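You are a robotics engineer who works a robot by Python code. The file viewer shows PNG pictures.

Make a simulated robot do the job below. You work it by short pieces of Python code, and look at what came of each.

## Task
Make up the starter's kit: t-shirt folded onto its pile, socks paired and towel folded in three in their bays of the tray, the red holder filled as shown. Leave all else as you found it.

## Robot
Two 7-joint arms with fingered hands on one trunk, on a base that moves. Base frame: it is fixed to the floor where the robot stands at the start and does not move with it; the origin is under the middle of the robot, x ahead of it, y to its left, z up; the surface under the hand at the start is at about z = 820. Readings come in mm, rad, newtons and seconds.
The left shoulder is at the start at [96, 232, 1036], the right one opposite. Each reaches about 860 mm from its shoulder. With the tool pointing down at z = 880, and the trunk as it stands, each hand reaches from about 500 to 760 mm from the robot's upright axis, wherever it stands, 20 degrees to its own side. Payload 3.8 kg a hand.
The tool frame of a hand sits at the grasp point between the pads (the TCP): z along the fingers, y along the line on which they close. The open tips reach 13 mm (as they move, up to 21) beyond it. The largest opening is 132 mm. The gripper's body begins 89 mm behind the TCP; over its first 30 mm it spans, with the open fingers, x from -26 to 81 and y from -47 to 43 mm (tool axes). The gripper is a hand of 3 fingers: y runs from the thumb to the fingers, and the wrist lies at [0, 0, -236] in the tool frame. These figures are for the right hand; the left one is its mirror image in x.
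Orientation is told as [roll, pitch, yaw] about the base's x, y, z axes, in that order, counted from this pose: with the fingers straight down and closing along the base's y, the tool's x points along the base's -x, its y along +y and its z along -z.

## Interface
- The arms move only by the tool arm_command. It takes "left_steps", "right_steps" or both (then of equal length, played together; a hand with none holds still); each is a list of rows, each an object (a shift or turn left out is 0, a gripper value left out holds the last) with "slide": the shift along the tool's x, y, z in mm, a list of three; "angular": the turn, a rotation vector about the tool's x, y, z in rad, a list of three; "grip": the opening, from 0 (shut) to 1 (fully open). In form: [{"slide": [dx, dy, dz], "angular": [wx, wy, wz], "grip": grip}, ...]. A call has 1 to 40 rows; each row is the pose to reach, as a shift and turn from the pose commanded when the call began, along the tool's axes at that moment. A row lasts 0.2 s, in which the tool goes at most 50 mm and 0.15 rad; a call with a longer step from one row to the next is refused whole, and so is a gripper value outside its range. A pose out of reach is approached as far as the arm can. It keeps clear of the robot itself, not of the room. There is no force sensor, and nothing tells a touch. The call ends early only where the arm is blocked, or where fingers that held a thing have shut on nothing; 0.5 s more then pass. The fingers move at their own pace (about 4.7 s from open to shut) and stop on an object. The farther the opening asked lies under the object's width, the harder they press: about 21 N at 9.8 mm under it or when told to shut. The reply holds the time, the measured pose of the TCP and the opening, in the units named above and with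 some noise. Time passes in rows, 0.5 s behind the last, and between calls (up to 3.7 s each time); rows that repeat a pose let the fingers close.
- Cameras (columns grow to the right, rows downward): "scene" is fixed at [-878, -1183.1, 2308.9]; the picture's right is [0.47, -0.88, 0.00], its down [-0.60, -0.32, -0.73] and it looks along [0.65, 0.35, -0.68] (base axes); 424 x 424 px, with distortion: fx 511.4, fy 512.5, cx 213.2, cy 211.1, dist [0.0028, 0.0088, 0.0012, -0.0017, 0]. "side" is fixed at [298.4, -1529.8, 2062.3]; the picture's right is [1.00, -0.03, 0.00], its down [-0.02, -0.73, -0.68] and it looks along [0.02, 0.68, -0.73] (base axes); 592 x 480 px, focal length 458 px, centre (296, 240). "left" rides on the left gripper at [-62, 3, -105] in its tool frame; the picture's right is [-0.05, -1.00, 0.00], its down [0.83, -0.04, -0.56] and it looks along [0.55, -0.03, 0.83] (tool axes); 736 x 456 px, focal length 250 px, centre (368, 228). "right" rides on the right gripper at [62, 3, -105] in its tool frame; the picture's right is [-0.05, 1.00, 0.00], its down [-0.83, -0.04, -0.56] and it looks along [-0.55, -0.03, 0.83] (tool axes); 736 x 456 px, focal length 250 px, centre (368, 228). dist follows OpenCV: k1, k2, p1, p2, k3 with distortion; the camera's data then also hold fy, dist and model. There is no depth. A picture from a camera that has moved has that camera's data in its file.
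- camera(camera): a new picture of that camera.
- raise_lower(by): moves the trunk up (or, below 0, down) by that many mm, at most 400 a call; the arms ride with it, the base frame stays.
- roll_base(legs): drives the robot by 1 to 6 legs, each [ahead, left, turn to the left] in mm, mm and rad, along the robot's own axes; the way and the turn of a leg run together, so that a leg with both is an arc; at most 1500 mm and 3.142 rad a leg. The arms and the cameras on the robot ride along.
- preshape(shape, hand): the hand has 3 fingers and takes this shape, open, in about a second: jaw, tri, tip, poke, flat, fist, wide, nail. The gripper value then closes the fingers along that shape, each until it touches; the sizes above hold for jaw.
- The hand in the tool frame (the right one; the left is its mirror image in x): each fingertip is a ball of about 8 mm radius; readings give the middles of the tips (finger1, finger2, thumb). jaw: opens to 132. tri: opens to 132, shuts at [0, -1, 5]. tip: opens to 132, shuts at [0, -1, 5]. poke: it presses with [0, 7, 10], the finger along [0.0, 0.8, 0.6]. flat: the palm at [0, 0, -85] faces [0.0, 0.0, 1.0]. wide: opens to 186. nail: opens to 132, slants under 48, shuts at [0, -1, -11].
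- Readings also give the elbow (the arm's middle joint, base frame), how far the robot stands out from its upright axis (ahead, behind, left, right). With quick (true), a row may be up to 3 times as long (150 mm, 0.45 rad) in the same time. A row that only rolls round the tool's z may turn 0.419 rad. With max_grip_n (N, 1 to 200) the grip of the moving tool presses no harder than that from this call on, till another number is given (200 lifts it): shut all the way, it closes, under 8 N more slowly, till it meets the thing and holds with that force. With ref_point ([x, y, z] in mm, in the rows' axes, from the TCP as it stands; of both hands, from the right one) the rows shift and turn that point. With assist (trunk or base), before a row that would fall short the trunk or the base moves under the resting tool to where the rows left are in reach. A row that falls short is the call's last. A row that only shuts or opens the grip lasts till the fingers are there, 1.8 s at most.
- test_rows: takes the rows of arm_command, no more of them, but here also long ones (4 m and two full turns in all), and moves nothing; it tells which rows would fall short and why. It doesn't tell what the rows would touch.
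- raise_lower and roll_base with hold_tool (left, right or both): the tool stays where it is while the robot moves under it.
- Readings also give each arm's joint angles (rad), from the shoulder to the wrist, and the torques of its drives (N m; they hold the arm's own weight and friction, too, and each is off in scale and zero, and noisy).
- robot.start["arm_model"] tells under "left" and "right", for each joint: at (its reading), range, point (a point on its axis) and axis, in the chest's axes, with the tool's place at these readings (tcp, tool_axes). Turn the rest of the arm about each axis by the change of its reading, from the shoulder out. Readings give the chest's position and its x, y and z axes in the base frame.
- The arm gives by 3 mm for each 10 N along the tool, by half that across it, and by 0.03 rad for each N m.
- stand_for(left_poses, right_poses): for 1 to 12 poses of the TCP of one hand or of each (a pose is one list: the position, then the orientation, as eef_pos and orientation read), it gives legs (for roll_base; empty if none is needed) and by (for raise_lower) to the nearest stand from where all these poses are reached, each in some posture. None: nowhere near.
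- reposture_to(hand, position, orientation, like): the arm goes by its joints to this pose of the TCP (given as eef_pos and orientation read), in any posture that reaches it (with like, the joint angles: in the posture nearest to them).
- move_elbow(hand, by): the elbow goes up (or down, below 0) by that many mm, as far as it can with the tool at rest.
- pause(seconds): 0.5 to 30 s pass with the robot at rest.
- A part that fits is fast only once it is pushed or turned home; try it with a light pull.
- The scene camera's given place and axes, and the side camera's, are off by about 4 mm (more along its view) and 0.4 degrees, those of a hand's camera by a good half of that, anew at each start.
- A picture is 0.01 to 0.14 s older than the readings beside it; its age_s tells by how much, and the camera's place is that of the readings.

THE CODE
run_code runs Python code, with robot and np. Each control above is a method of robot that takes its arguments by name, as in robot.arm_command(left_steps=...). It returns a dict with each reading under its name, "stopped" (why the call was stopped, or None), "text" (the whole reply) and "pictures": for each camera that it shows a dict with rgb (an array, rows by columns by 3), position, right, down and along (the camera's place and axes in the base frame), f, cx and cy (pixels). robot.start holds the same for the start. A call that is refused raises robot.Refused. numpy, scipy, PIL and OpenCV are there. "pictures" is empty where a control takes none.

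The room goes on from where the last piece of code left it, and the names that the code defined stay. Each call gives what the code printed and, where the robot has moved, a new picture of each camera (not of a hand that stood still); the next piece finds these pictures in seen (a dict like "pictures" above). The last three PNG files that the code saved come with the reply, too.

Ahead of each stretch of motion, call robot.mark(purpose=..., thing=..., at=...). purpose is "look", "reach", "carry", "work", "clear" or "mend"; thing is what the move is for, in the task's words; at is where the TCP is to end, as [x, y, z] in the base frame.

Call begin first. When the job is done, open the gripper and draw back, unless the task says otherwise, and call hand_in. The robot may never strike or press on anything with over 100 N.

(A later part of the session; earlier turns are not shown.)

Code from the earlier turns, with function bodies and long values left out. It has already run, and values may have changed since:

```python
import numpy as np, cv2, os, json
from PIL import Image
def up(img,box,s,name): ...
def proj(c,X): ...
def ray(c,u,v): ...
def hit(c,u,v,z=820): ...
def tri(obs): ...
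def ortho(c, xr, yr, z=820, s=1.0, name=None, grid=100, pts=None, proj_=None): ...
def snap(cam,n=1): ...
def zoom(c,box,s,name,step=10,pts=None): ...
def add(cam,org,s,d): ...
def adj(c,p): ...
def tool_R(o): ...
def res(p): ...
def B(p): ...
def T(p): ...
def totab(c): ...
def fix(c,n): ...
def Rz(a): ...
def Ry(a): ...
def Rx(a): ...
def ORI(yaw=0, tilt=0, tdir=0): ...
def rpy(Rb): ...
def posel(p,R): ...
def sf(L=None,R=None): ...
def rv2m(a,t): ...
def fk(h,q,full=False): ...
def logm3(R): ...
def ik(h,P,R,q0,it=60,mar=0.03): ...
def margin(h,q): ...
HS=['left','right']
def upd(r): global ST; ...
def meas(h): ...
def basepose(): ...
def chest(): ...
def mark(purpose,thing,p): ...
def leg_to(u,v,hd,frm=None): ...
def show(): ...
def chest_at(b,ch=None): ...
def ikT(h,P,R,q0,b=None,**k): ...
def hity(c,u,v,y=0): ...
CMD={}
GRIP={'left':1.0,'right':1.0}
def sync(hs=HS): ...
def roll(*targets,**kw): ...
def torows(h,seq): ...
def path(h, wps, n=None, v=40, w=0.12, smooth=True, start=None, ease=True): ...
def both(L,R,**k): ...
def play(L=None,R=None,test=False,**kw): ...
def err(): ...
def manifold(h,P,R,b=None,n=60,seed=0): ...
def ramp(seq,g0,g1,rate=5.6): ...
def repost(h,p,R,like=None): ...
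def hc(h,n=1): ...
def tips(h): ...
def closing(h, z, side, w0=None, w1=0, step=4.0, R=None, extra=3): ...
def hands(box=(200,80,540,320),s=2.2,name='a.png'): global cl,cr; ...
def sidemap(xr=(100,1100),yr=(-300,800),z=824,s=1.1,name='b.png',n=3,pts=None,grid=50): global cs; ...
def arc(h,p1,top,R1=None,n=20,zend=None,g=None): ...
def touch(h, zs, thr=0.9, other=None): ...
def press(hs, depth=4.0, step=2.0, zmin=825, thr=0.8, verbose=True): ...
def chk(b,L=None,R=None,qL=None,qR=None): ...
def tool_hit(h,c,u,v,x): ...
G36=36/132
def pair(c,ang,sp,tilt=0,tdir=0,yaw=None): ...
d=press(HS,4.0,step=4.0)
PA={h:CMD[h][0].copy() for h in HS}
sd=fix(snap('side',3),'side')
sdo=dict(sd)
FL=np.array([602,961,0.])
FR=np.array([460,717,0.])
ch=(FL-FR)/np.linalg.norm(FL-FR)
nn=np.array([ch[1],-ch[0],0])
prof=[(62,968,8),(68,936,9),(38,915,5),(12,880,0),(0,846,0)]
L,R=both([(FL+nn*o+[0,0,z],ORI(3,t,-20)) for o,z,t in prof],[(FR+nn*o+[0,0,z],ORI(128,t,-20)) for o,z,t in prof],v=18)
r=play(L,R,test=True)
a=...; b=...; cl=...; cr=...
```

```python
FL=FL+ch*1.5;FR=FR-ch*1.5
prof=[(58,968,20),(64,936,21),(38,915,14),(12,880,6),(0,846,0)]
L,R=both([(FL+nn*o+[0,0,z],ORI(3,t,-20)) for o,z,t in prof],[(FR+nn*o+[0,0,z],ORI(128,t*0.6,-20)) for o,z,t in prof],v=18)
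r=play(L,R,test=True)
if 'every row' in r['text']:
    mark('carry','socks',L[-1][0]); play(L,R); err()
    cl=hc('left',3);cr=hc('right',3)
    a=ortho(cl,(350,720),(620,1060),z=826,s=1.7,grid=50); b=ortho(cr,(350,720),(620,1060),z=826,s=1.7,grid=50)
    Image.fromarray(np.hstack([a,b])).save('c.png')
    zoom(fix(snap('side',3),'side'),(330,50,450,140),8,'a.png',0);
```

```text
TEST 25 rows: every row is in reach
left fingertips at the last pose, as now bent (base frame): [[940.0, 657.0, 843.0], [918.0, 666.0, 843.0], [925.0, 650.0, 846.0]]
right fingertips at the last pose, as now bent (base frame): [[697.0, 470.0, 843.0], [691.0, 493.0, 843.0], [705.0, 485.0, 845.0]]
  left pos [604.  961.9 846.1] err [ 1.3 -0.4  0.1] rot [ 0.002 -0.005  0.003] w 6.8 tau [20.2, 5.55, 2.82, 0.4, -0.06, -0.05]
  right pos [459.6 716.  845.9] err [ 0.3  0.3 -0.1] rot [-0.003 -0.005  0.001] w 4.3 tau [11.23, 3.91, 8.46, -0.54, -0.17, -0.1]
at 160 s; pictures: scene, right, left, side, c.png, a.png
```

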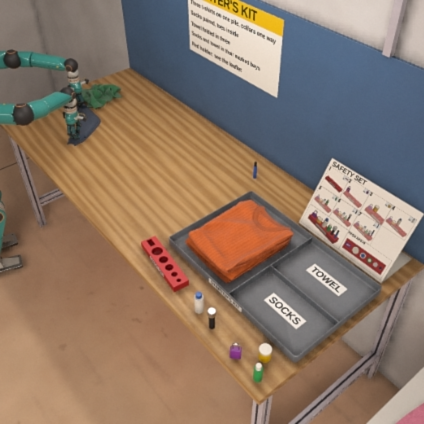

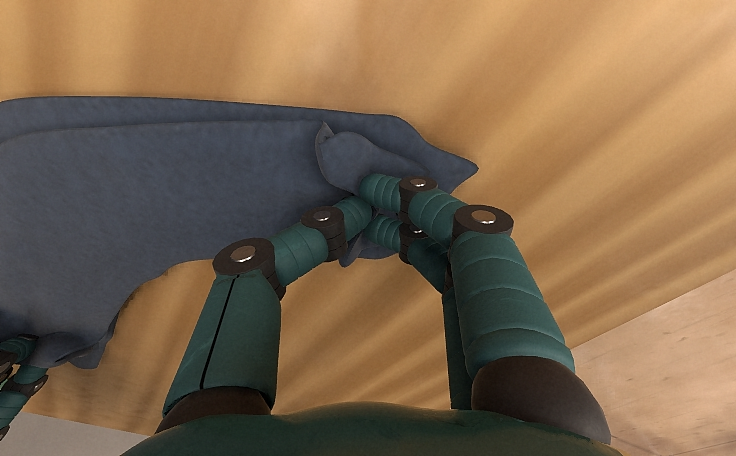

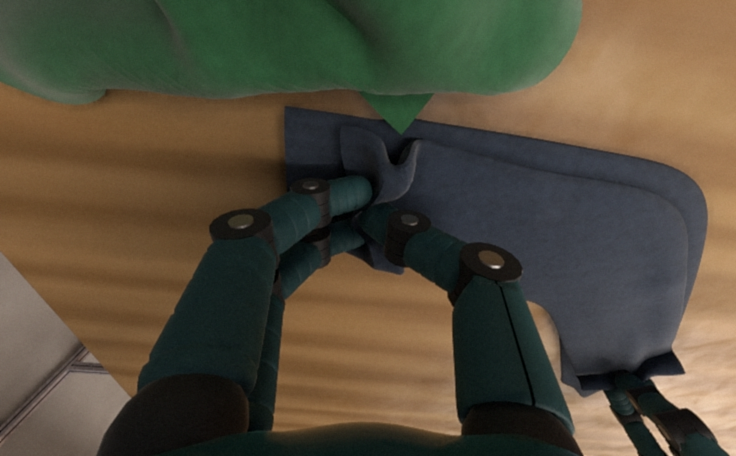

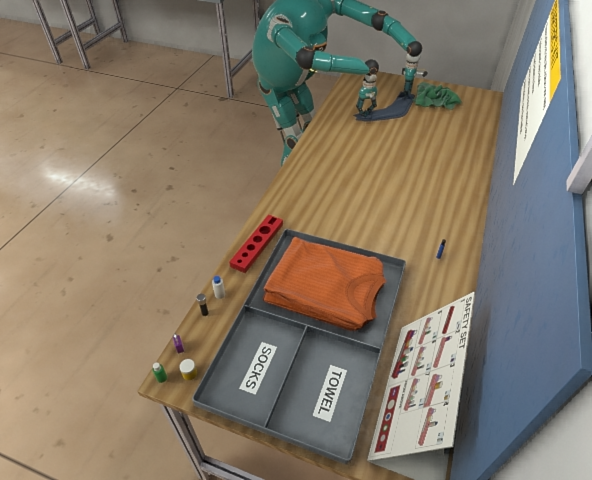

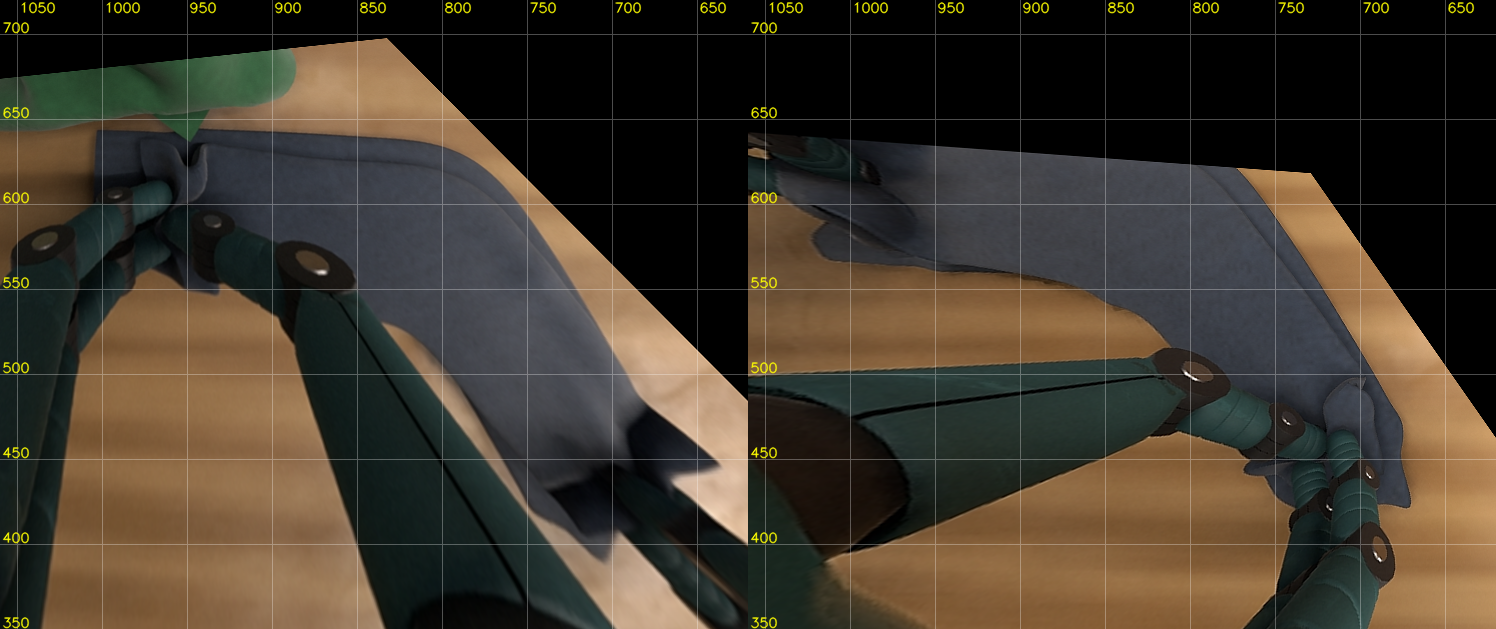

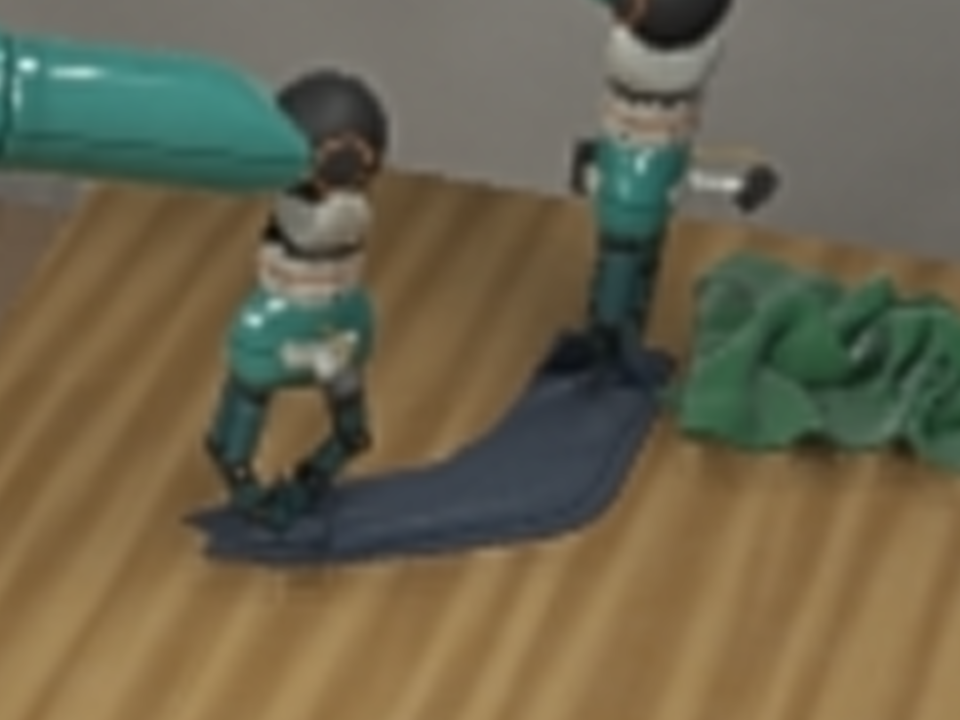

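```python
GRIP['left']=GRIP['right']=4/132
mark('clear','socks',[590,985,920])
L=closing('left',844,-1,w0=4,w1=30,step=5,extra=0);R=closing('right',844,-1,w0=4,w1=30,step=5,extra=0)
L+=path('left',[(L[-1][0]+[0,4,25],),([575,990,930],)],start=L[-1],n=6)
R+=path('right',[(R[-1][0]+[-3,-2,20],),(R[-1][0]+[-6,-4,42],)],start=R[-1],n=6)
play(L,R); err()
cl=hc('left',3);cr=hc('right',3)
a=ortho(cl,(350,720),(620,1060),z=826,s=1.7,grid=50); b=ortho(cr,(350,720),(620,1060),z=826,s=1.7,grid=50,pts=list(tips('right')))
Image.fromarray(np.hstack([a,b])).save('c.png')
```

```text
left pos [575.8 989.  931.2] err [ 0.8 -1.   1.2] rot [ 0.002 -0.005  0.001] w 29.5 tau [18.41, 5.87, 4.44, 0.05, 0.02, 0.0]
  right pos [443.1 703.2 886. ] err [ 0.1 -0.5 -0. ] rot [ 0.002  0.002 -0.001] w 31.0 tau [10.69, 3.19, 8.73, -0.93, -0.13, -0.15]
at 163 s; pictures: scene, right, left, side, c.png
```

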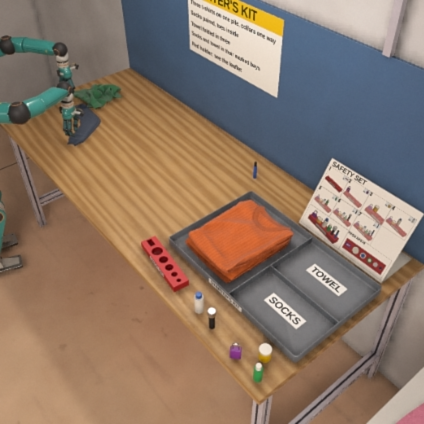

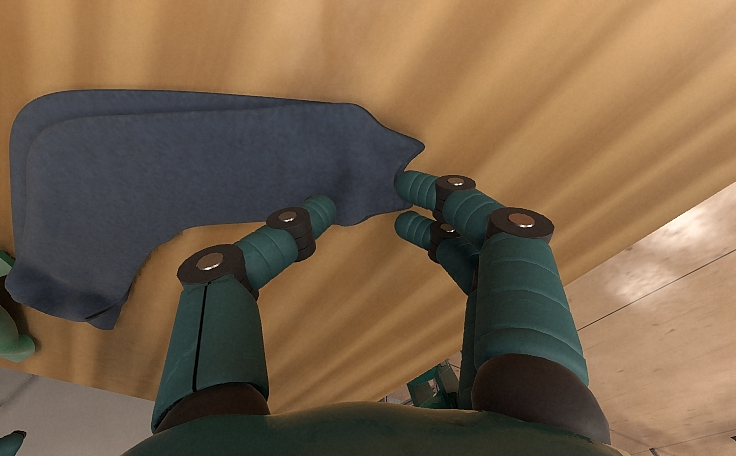

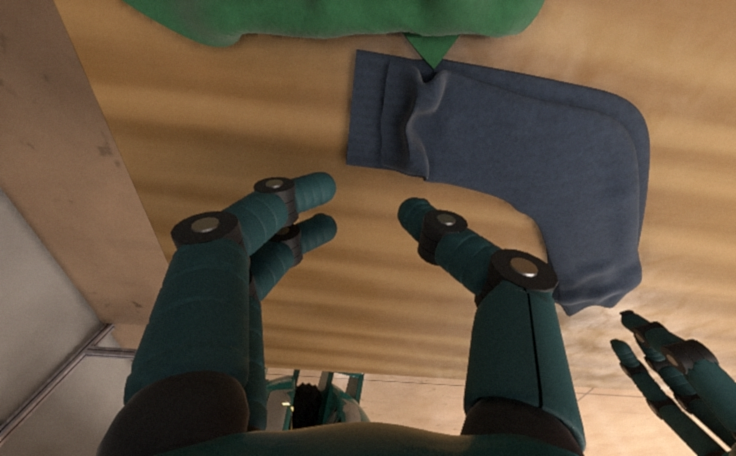

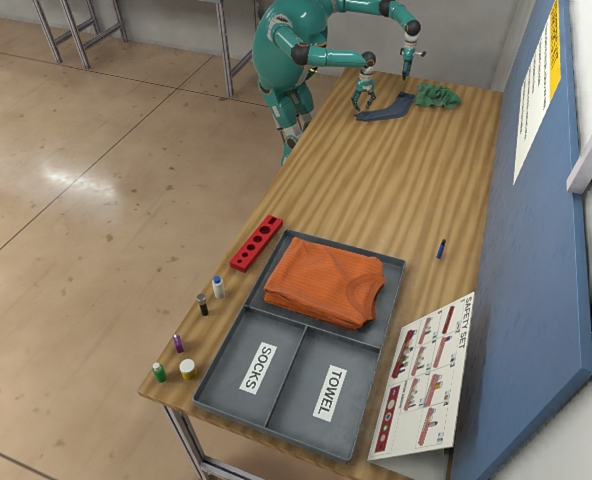

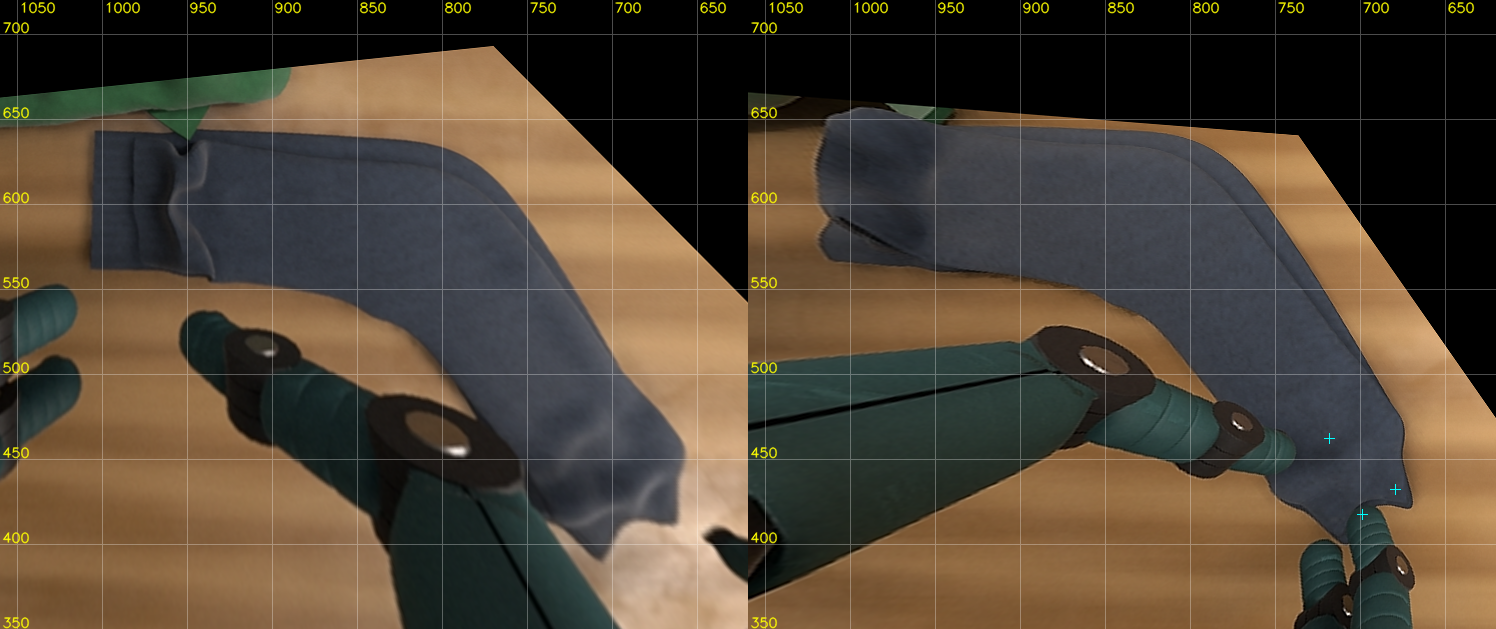

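```python
f=np.array([np.cos(np.radians(34)),np.sin(np.radians(34)),0]); N0=np.array([422,692,0.])
G22=23/132
mark('reach','socks',N0+27*f+[0,0,840])
R=path('right',[(N0+27*f+[0,0,845],ORI(124),G22)],v=20)
L=path('left',[([480,1120,980],ORI(0),G36)],n=len(R)+2)
play(L,R)
d=press(['right'],4.0,step=4.0)
play(None,closing('right',CMD['right'][0][2]-1,-1,step=3.5)); err()
mark('work','socks',N0+140*f+[0,0,878])
R=path('right',[(N0+42*f+[0,0,862],),(N0+72*f+[0,0,888],),(N0+105*f+[0,0,893],),(N0+138*f+[0,0,876],)],v=14)
play(None,R); err()
cr=hc('right',2); zoom(cr,(100,50,560,350),2.5,'a.png',0); zoom(fix(snap('side',3),'side'),(330,50,450,140),8,'b.png',0);
```

```text
right 841.0 e 1.7
   right 838.7 e 3.6
  left pos [ 480.1 1119.2  980.5] err [ 0.1 -0.8  0.5] rot [0.001 0.002 0.002] w 33.8 tau [14.54, 4.94, 5.58, -0.64, -0.02, -0.11]
  right pos [452.1 712.3 840. ] err [-0.1 -0.1  2.3] rot [ 0.002  0.002 -0.001] w 9.0 tau [9.1, 2.97, 6.94, -0.46, -0.13, -0.45]
  left pos [ 480.4 1119.   980.5] err [ 0.4 -1.   0.5] rot [0.002 0.002 0.001] w 33.8 tau [14.12, 5.05, 5.54, -0.36, -0.01, -0.1]
  right pos [536.1 769.1 876.4] err [-0.3 -0.   0.4] rot [-0.002 -0.001 -0.001] w 6.5 tau [12.79, 3.63, 6.96, -0.89, -0.19, -0.18]
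at 170 s; pictures: scene, right, left, side, a.png, b.png
```

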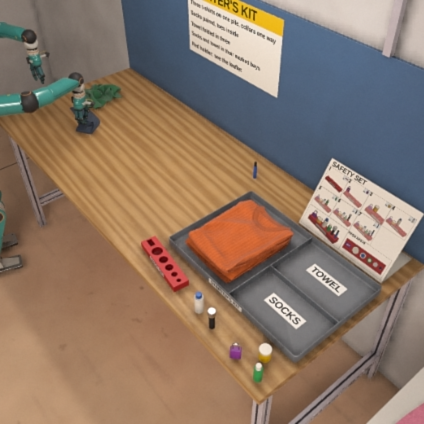

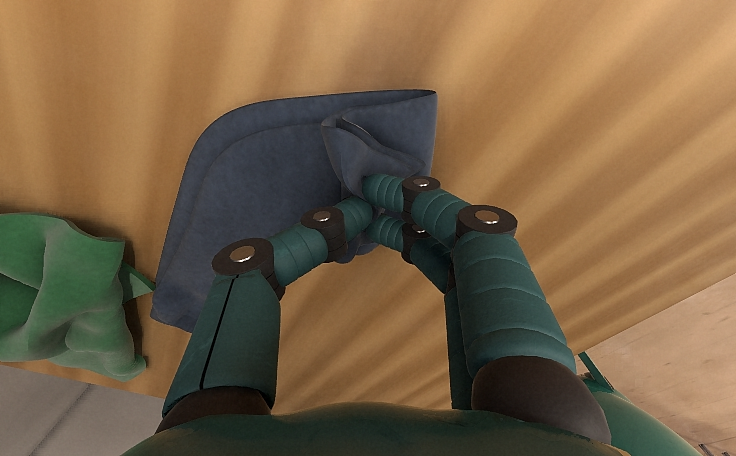

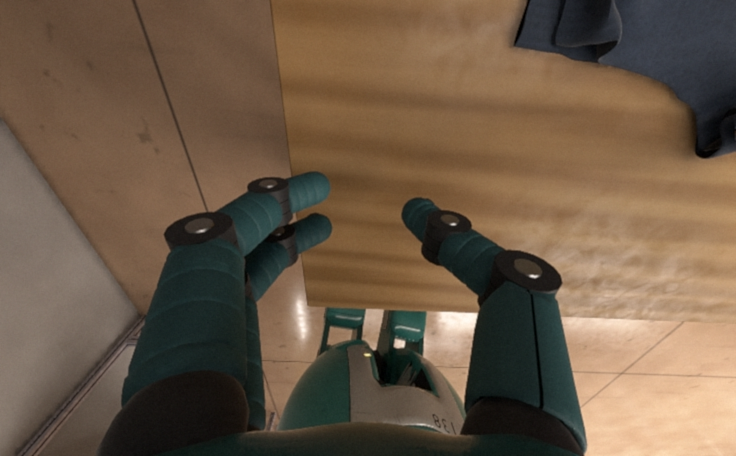

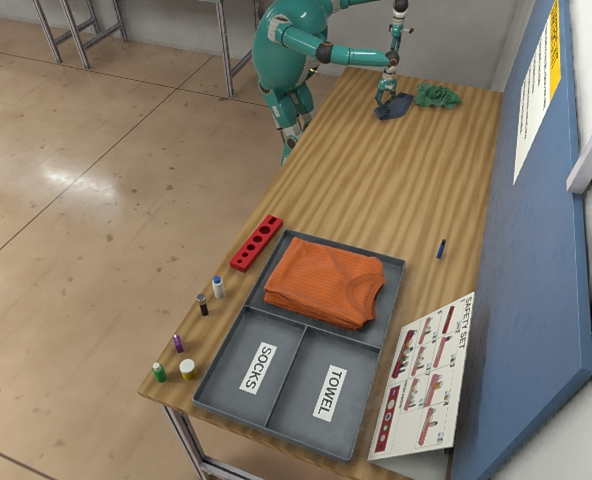

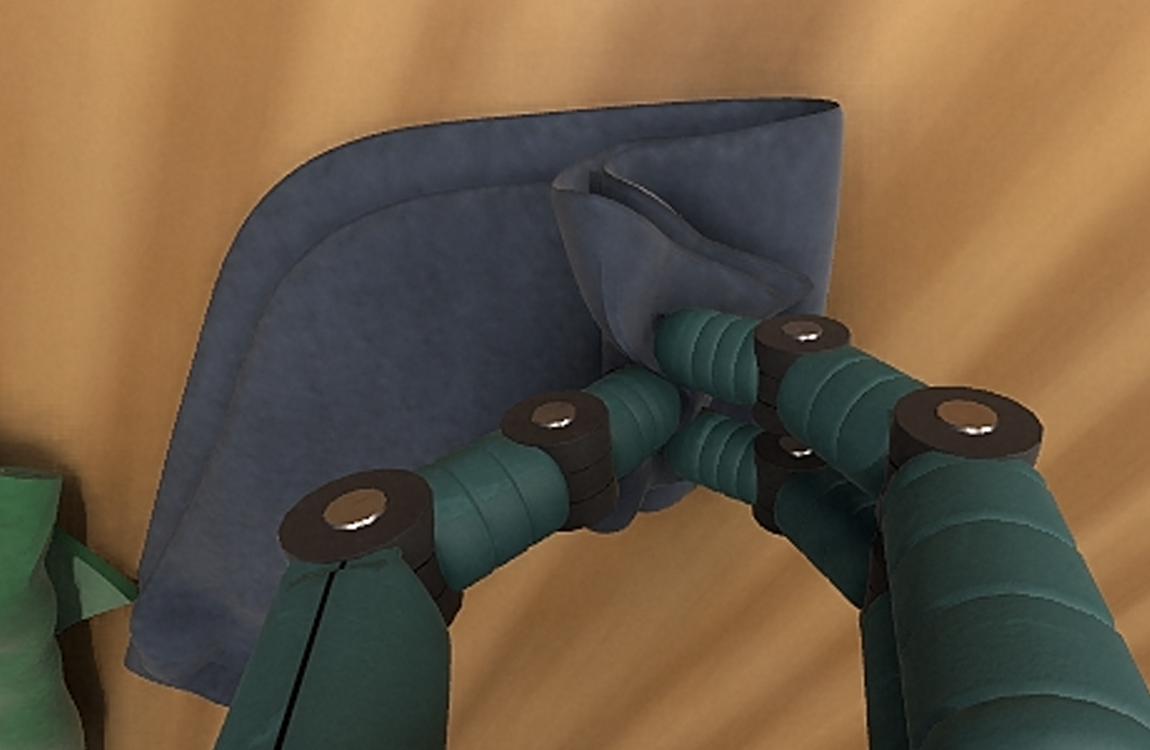

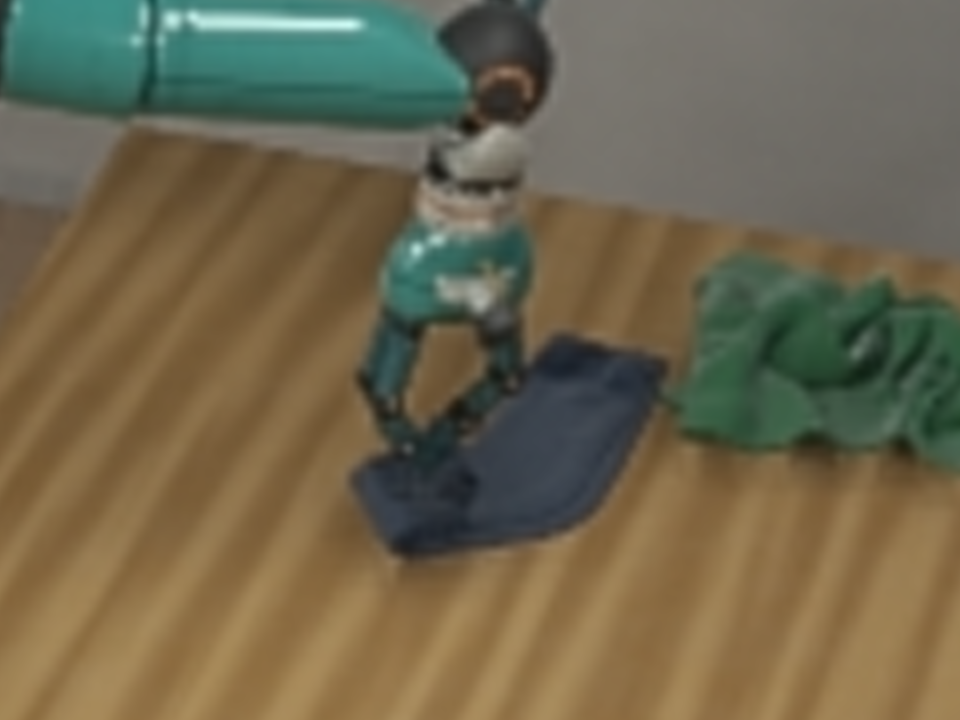

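```python
p,Rr=CMD['right']; GRIP['right']=5/132
R=[(p+f*d+[0,0,z],Rr,g/132) for d,z,g in [(2,0,10),(6,0,15),(12,0,20),(20,0,25),(29,1,30),(37,4,34),(40,14,36),(34,28,36)]]
mark('clear','socks',R[-1][0])
play(None,R); err()
cr=hc('right',2); zoom(cr,(100,50,560,350),2.5,'a.png',0); zoom(fix(snap('side',3),'side'),(330,50,450,140),8,'b.png',0)
ortho(cr,(430,700),(650,1000),z=830,s=2.5,grid=50,name='c.png');
```

```text
left pos [ 480.4 1119.   980.3] err [ 0.4 -1.   0.3] rot [0.002 0.002 0.001] w 33.8 tau [14.37, 4.94, 5.54, -0.62, 0.01, 0.01]
  right pos [564.6 788.4 903.9] err [-0.   0.2 -0.1] rot [ 0.001 -0.002 -0.001] w 35.3 tau [13.93, 3.51, 5.95, -0.74, -0.13, -0.03]
at 172 s; pictures: scene, right, side, a.png, b.png, c.png
```

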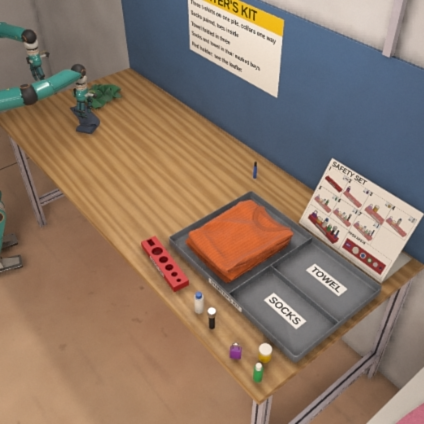

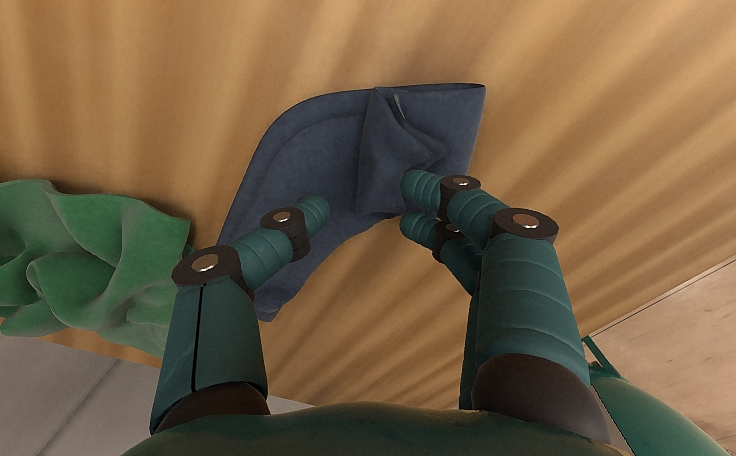

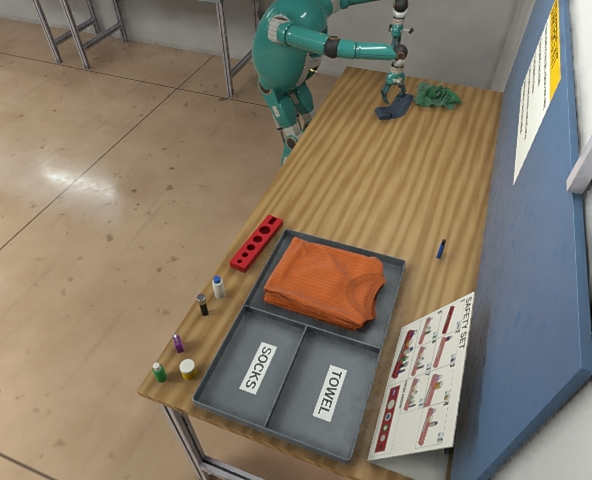

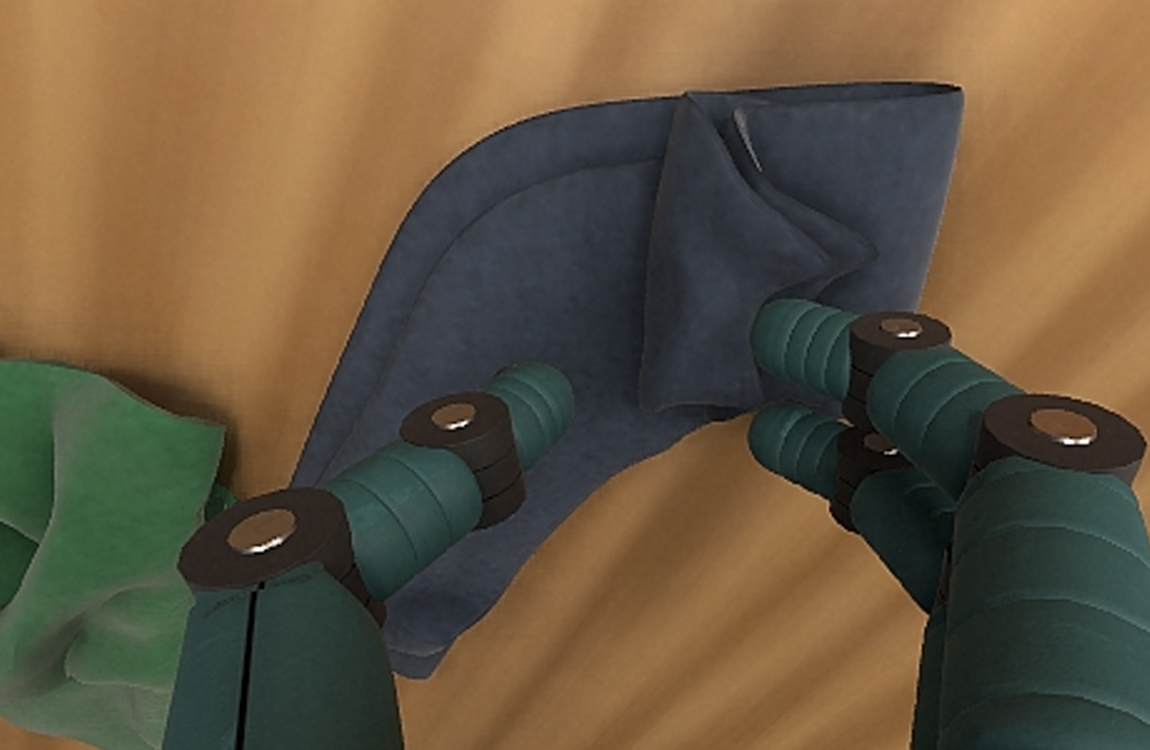

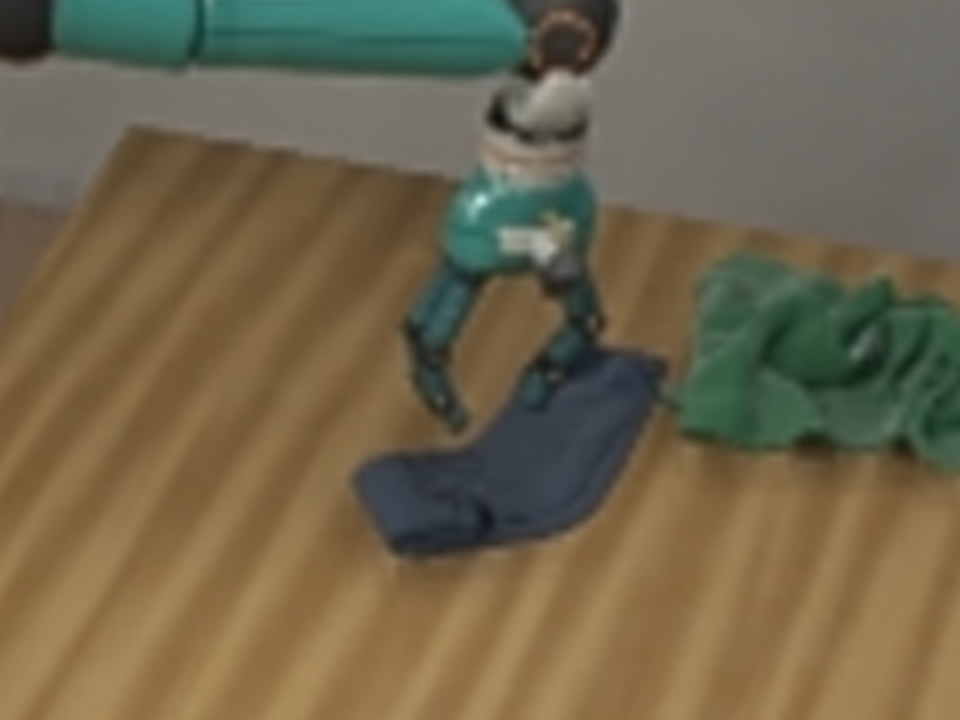

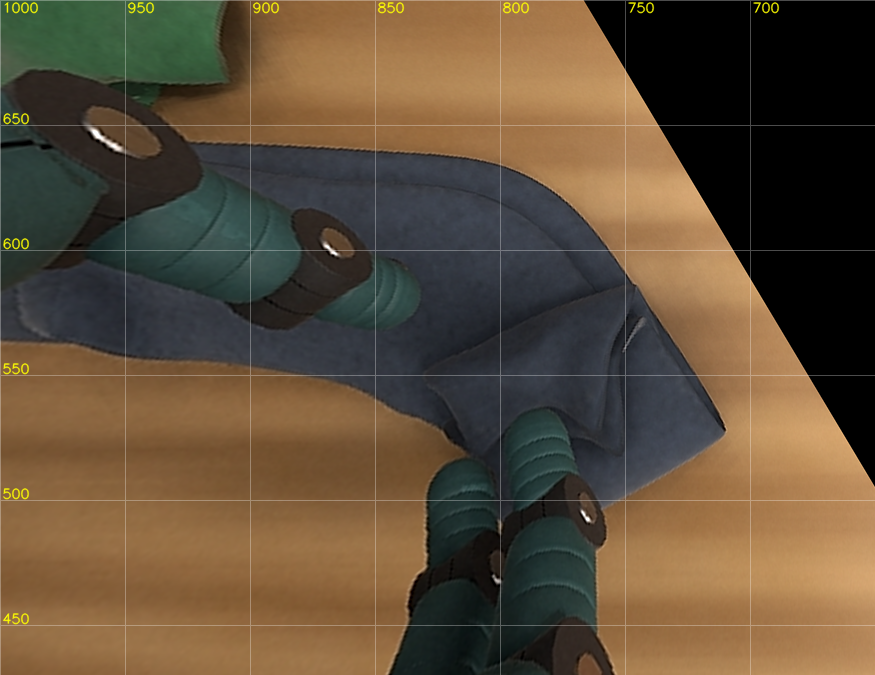

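```python
f=np.array([np.cos(np.radians(32)),np.sin(np.radians(32)),0]); N1=np.array([505,747,0.])
RN=ORI(122,12,32); G30=30/132
P0=N1+12*f
R=path('right',[(N1+30*f+[0,0,890],RN,G30),(P0+[0,0,868],RN),(P0+[0,0,847],RN)],v=22)
Hc=np.array([583,818,0.])
flip=[(N1+32*f+[0,0,868],ORI(124,10,32)),(N1+62*f+[0,0,900],ORI(135,10,10)),(Hc+[0,3,915],ORI(150,14,0)),([590,858,897],ORI(168,18,-10)),([595,886,868],ORI(178,20,-20))]
r=play(None,R+[x+(None,) for x in flip]+[([595,925,868],ORI(178,20,-20),None)],test=True)
if 'every row' in r['text']:
    mark('reach','socks',P0+[0,0,840]); play(None,R)
    d=press(['right'],4.0,step=4.0)
    cr=hc('right',2); zoom(cr,(200,80,540,320),2.5,'b.png',0)
    R=closing('right',CMD['right'][0][2]-1.5,-1,step=4,w1=6,extra=0); R+=[(R[-1][0],R[-1][1],0)]*4
    play(None,R); err()
    mark('work','socks',[595,886,868])
    play(None,path('right',flip,v=15)); err()
    cr=hc('right',2); zoom(cr,(100,50,560,350),2.5,'a.png',0); zoom(fix(snap('side',3),'side'),(330,50,450,140),8,'c.png',0)
```

```text
TEST 12 rows: every row is in reach
right fingertips at the last pose, as now bent (base frame): [[906.0, 595.0, 870.0], [885.0, 604.0, 862.0], [918.0, 648.0, 861.0]]
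   right 843.0 e 1.7
   right 840.7 e 3.1
   right 839.8 e 4.0
  left pos [ 479.8 1119.2  980.6] err [-0.2 -0.8  0.6] rot [0.002 0.002 0.   ] w 33.8 tau [14.72, 4.78, 5.91, -0.47, -0.02, -0.06]
  right pos [525.9 758.9 842.3] err [ 0.8 -0.6  4. ] rot [ 0.002 -0.003 -0.005] w 13.0 tau [8.81, 3.2, 5.39, -0.18, -0.19, -0.18]
  left pos [ 480.4 1119.   980.5] err [ 0.4 -1.   0.5] rot [0.002 0.002 0.   ] w 33.8 tau [14.33, 4.78, 5.26, -0.21, -0.04, -0.09]
  right pos [595.2 886.1 868.2] err [0.2 0.1 0.2] rot [ 0.002 -0.006 -0.001] w 7.9 tau [13.17, 3.53, 7.44, -0.76, -0.5, -0.24]
at 183 s; pictures: scene, right, side, b.png, a.png, c.png
```

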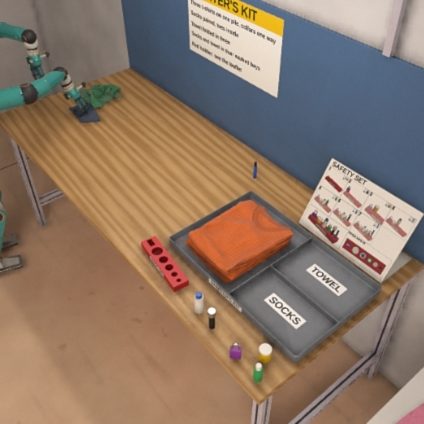

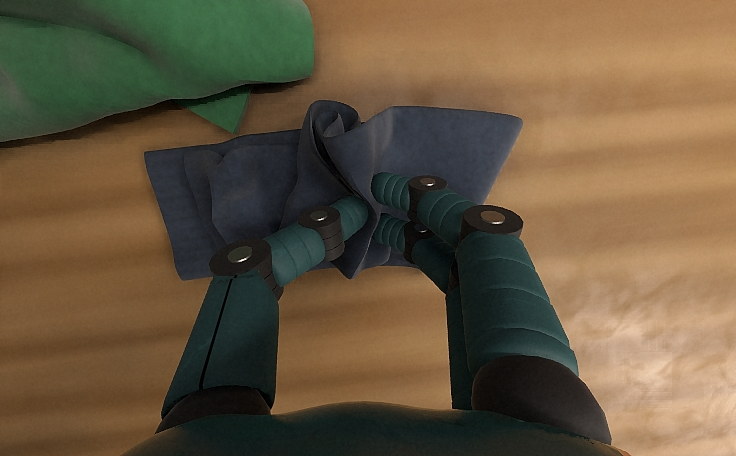

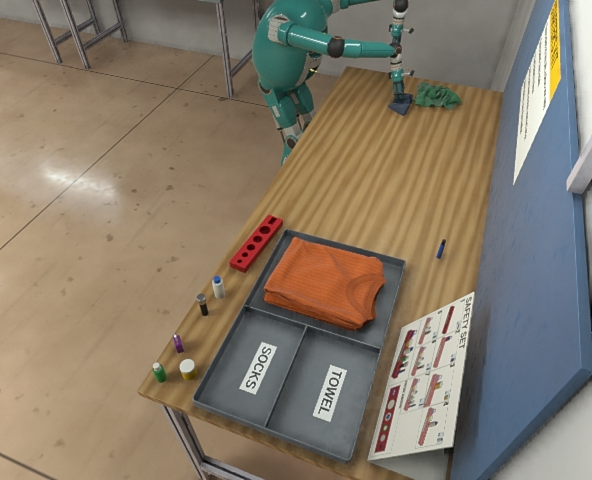

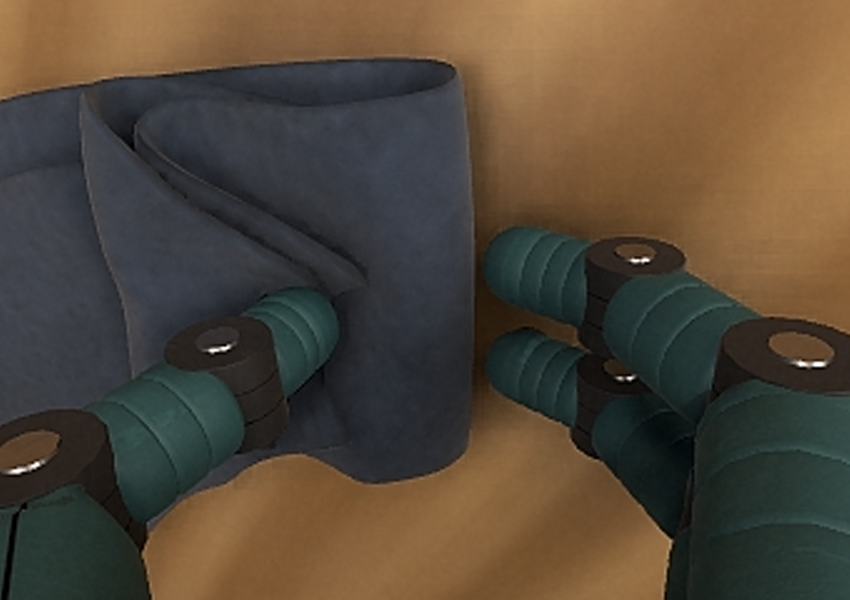

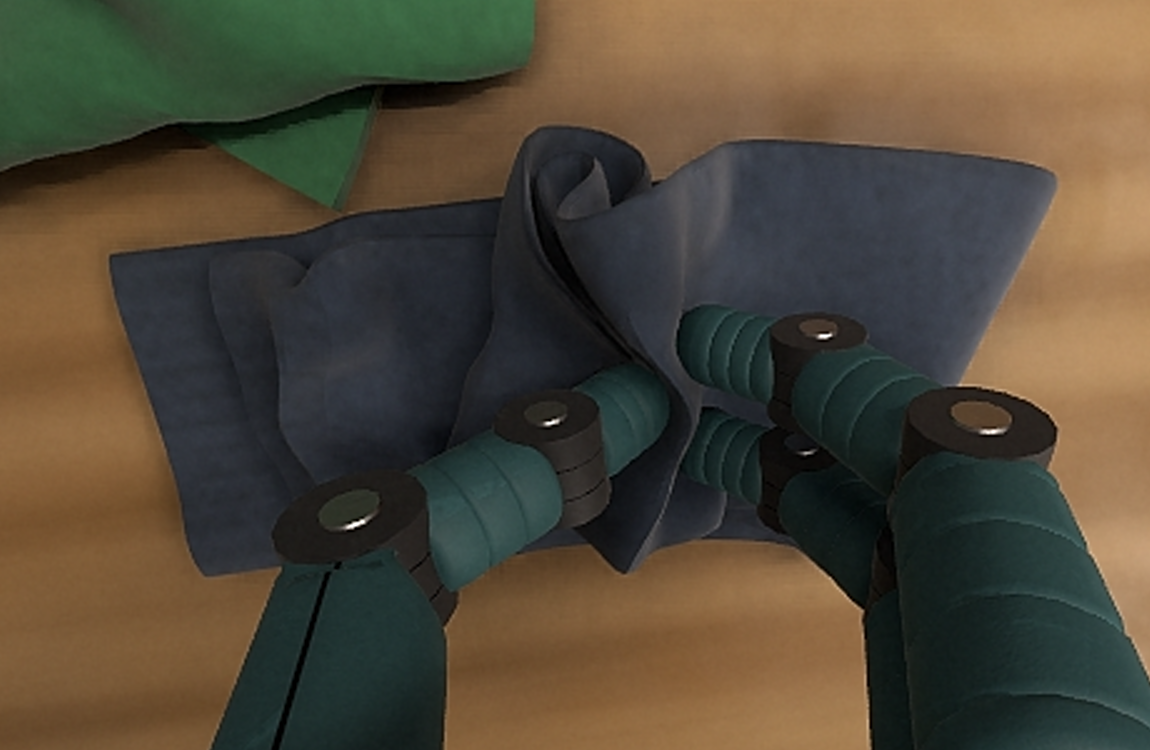

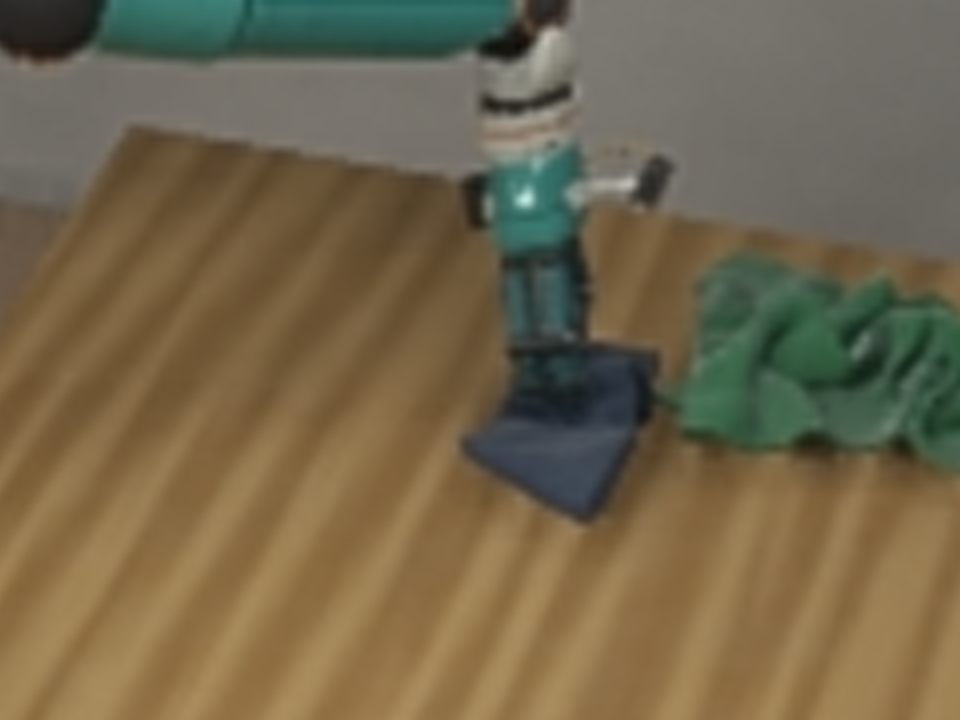

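```python
p,Rr=CMD['right']; GRIP['right']=6/132; g=np.array([0.05,1,0])
R=[(p+g*d+[0,0,z],Rr,w/132) for d,z,w in [(2,0,11),(6,0,16),(12,0,21),(20,0,26),(29,0,30),(38,1,32),(46,5,32),(48,22,32),(35,48,32),(10,62,32)]]
mark('clear','socks',R[-1][0])
play(None,R); err()
cr=hc('right',2); zoom(cr,(150,30,610,330),2.5,'a.png',0); zoom(fix(snap('side',3),'side'),(330,50,450,140),8,'b.png',0)
ortho(cr,(480,700),(740,1060),z=832,s=3,grid=50,name='c.png');
```

```text
left pos [ 480.4 1119.   980.2] err [ 0.4 -1.   0.2] rot [0.002 0.002 0.002] w 33.8 tau [14.58, 4.57, 5.52, -0.43, -0.03, 0.0]
  right pos [595.7 896.1 930.2] err [0.2 0.1 0.2] rot [ 0.004 -0.006 -0.001] w 30.6 tau [13.47, 3.46, 7.14, -1.45, -0.38, -0.17]
at 185 s; pictures: scene, right, side, a.png, b.png, c.png
```

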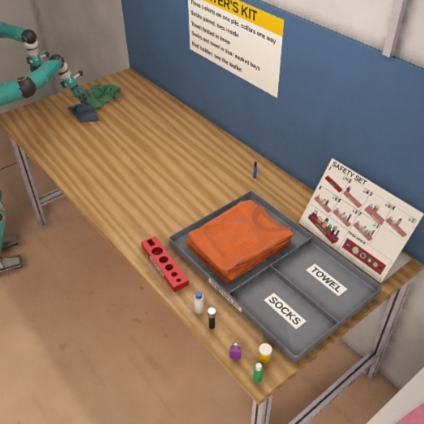

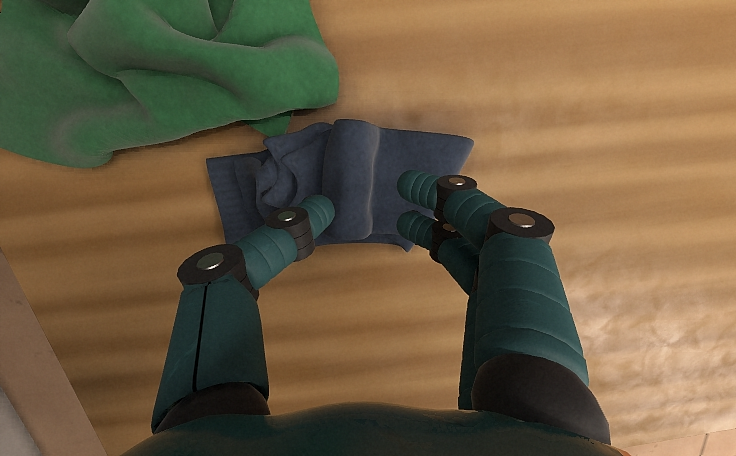

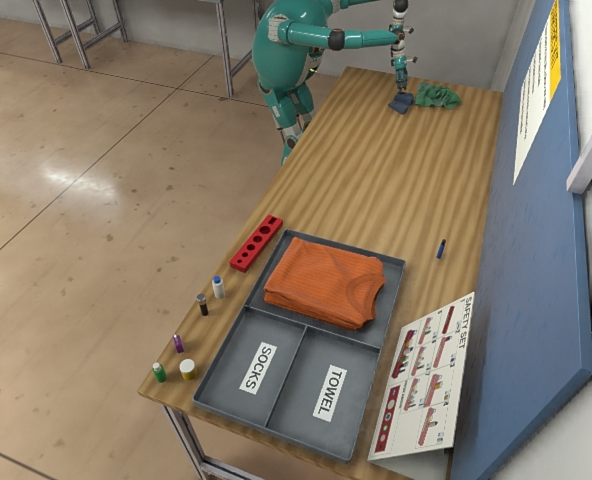

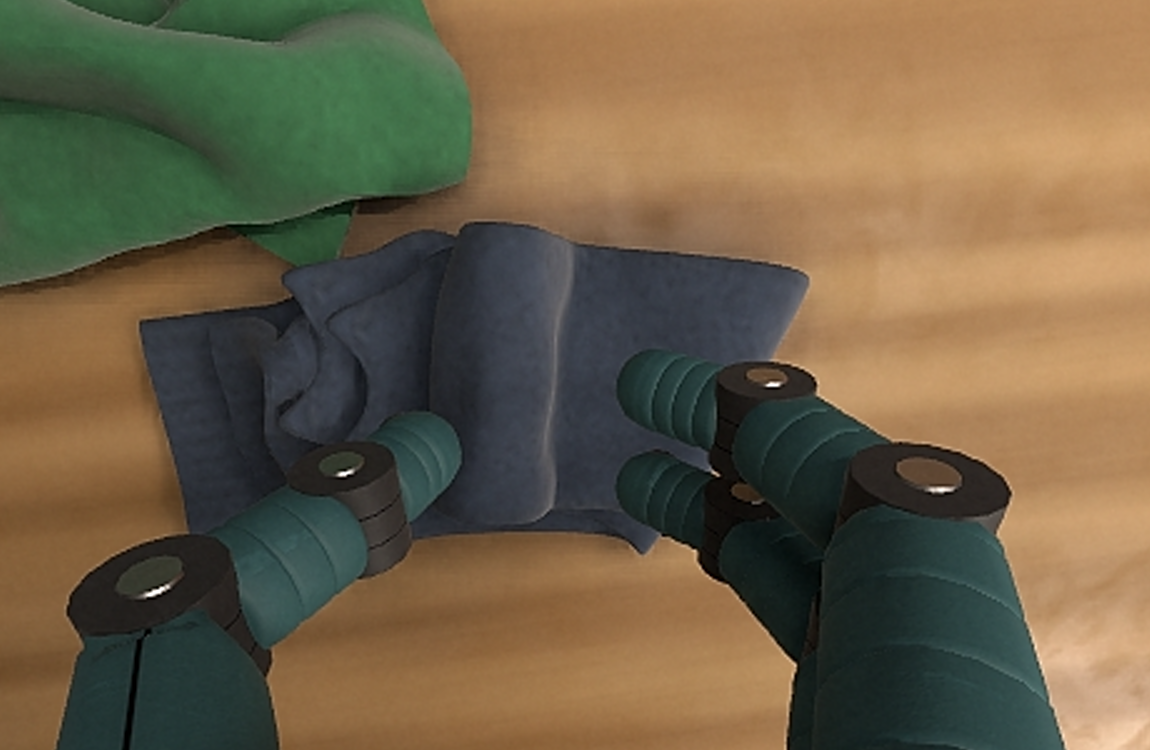

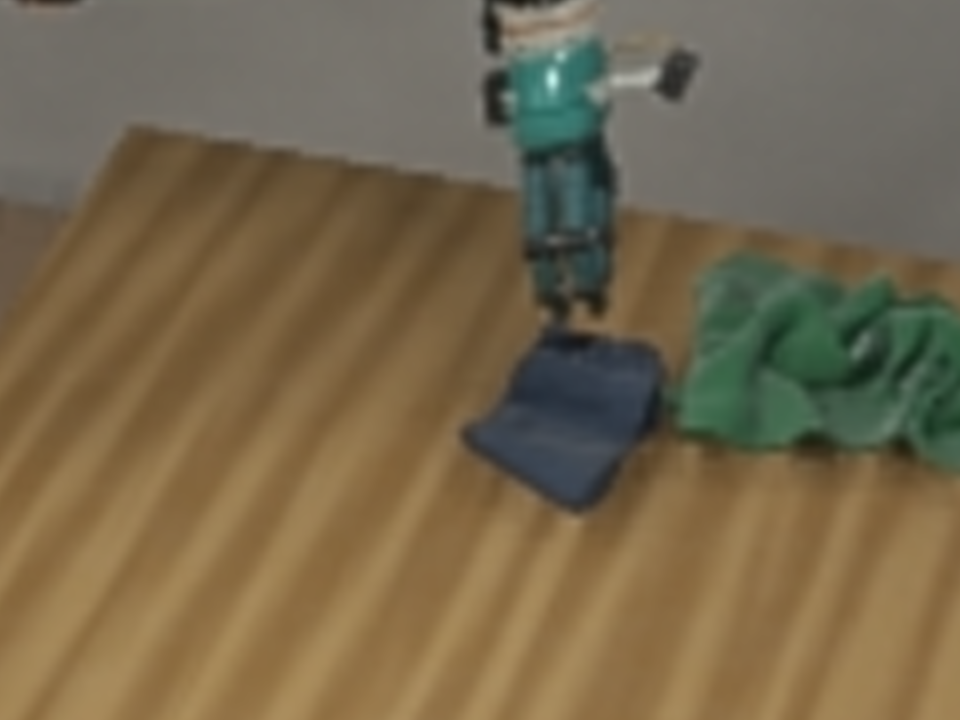

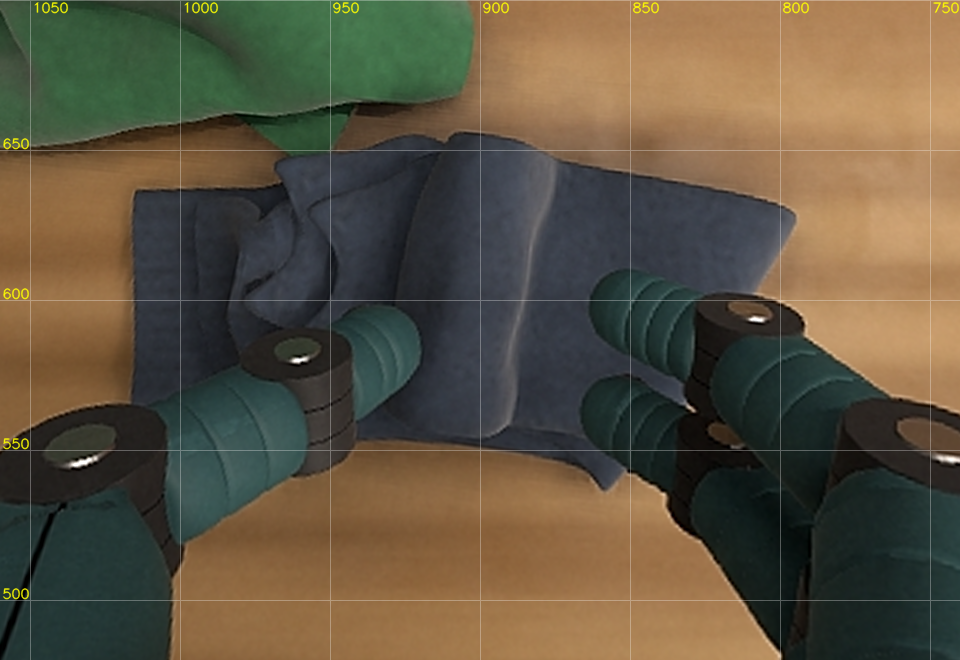

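```python
mark('reach','socks',[587,838,890])
L,R=both([([500,1050,960],ORI(0,5,90),G30)],[([480,760,990],ORI(140,8,-14),G30)],v=35)
play(L,R)
r=roll((30,900,0)); sync(); show()
RN=ORI(0,8,90)
L,R=both([([585,840,900],RN,G30)],[([470,600,1000],ORI(100),G30)],v=32)
r=play(L,R,test=True)
if 'every row' in r['text']:
    play(L,R); err()
    cl=hc('left',3); ortho(cl,(480,700),(740,1060),z=832,s=3,grid=50,name='c.png',pts=list(tips('left')))
```

```text
t 189.2 base [3.730e+01 9.012e+02 8.000e-01] stopped None
  left [ 565.6 1025.7  960.7] z [-0.02  0.08 -1.  ] y [-0.25  0.96  0.08] w 29.2 q [ 1.92  0.87 -1.28  1.53 -1.47  1.7  -0.25]
  right [618.3 740.9 990.7] z [ 0.14 -0.   -0.99] y [-0.42 -0.9  -0.06] w 29.2 q [ 1.99  1.03 -1.36  1.51 -1.47  1.53 -0.19]
TEST 10 rows: every row is in reach
left fingertips at the last pose, as now bent (base frame): [[883.0, 566.0, 897.0], [861.0, 575.0, 898.0], [854.0, 528.0, 892.0]]
right fingertips at the last pose, as now bent (base frame): [[640.0, 365.0, 995.0], [645.0, 388.0, 995.0], [688.0, 366.0, 996.0]]
  left pos [585.2 839.  899.5] err [ 0.2 -1.  -0.5] rot [ 0.     0.005 -0.001] w 29.2 tau [17.6, 5.44, 3.95, -0.03, -0.11, -0.05]
  right pos [470.9 598.5 999.4] err [ 0.9 -1.5 -0.6] rot [-0.     0.002  0.003] w 29.2 tau [6.44, 2.5, 8.15, -1.3, -0.18, -0.14]
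at 192 s; pictures: scene, right, left, side, c.png
```

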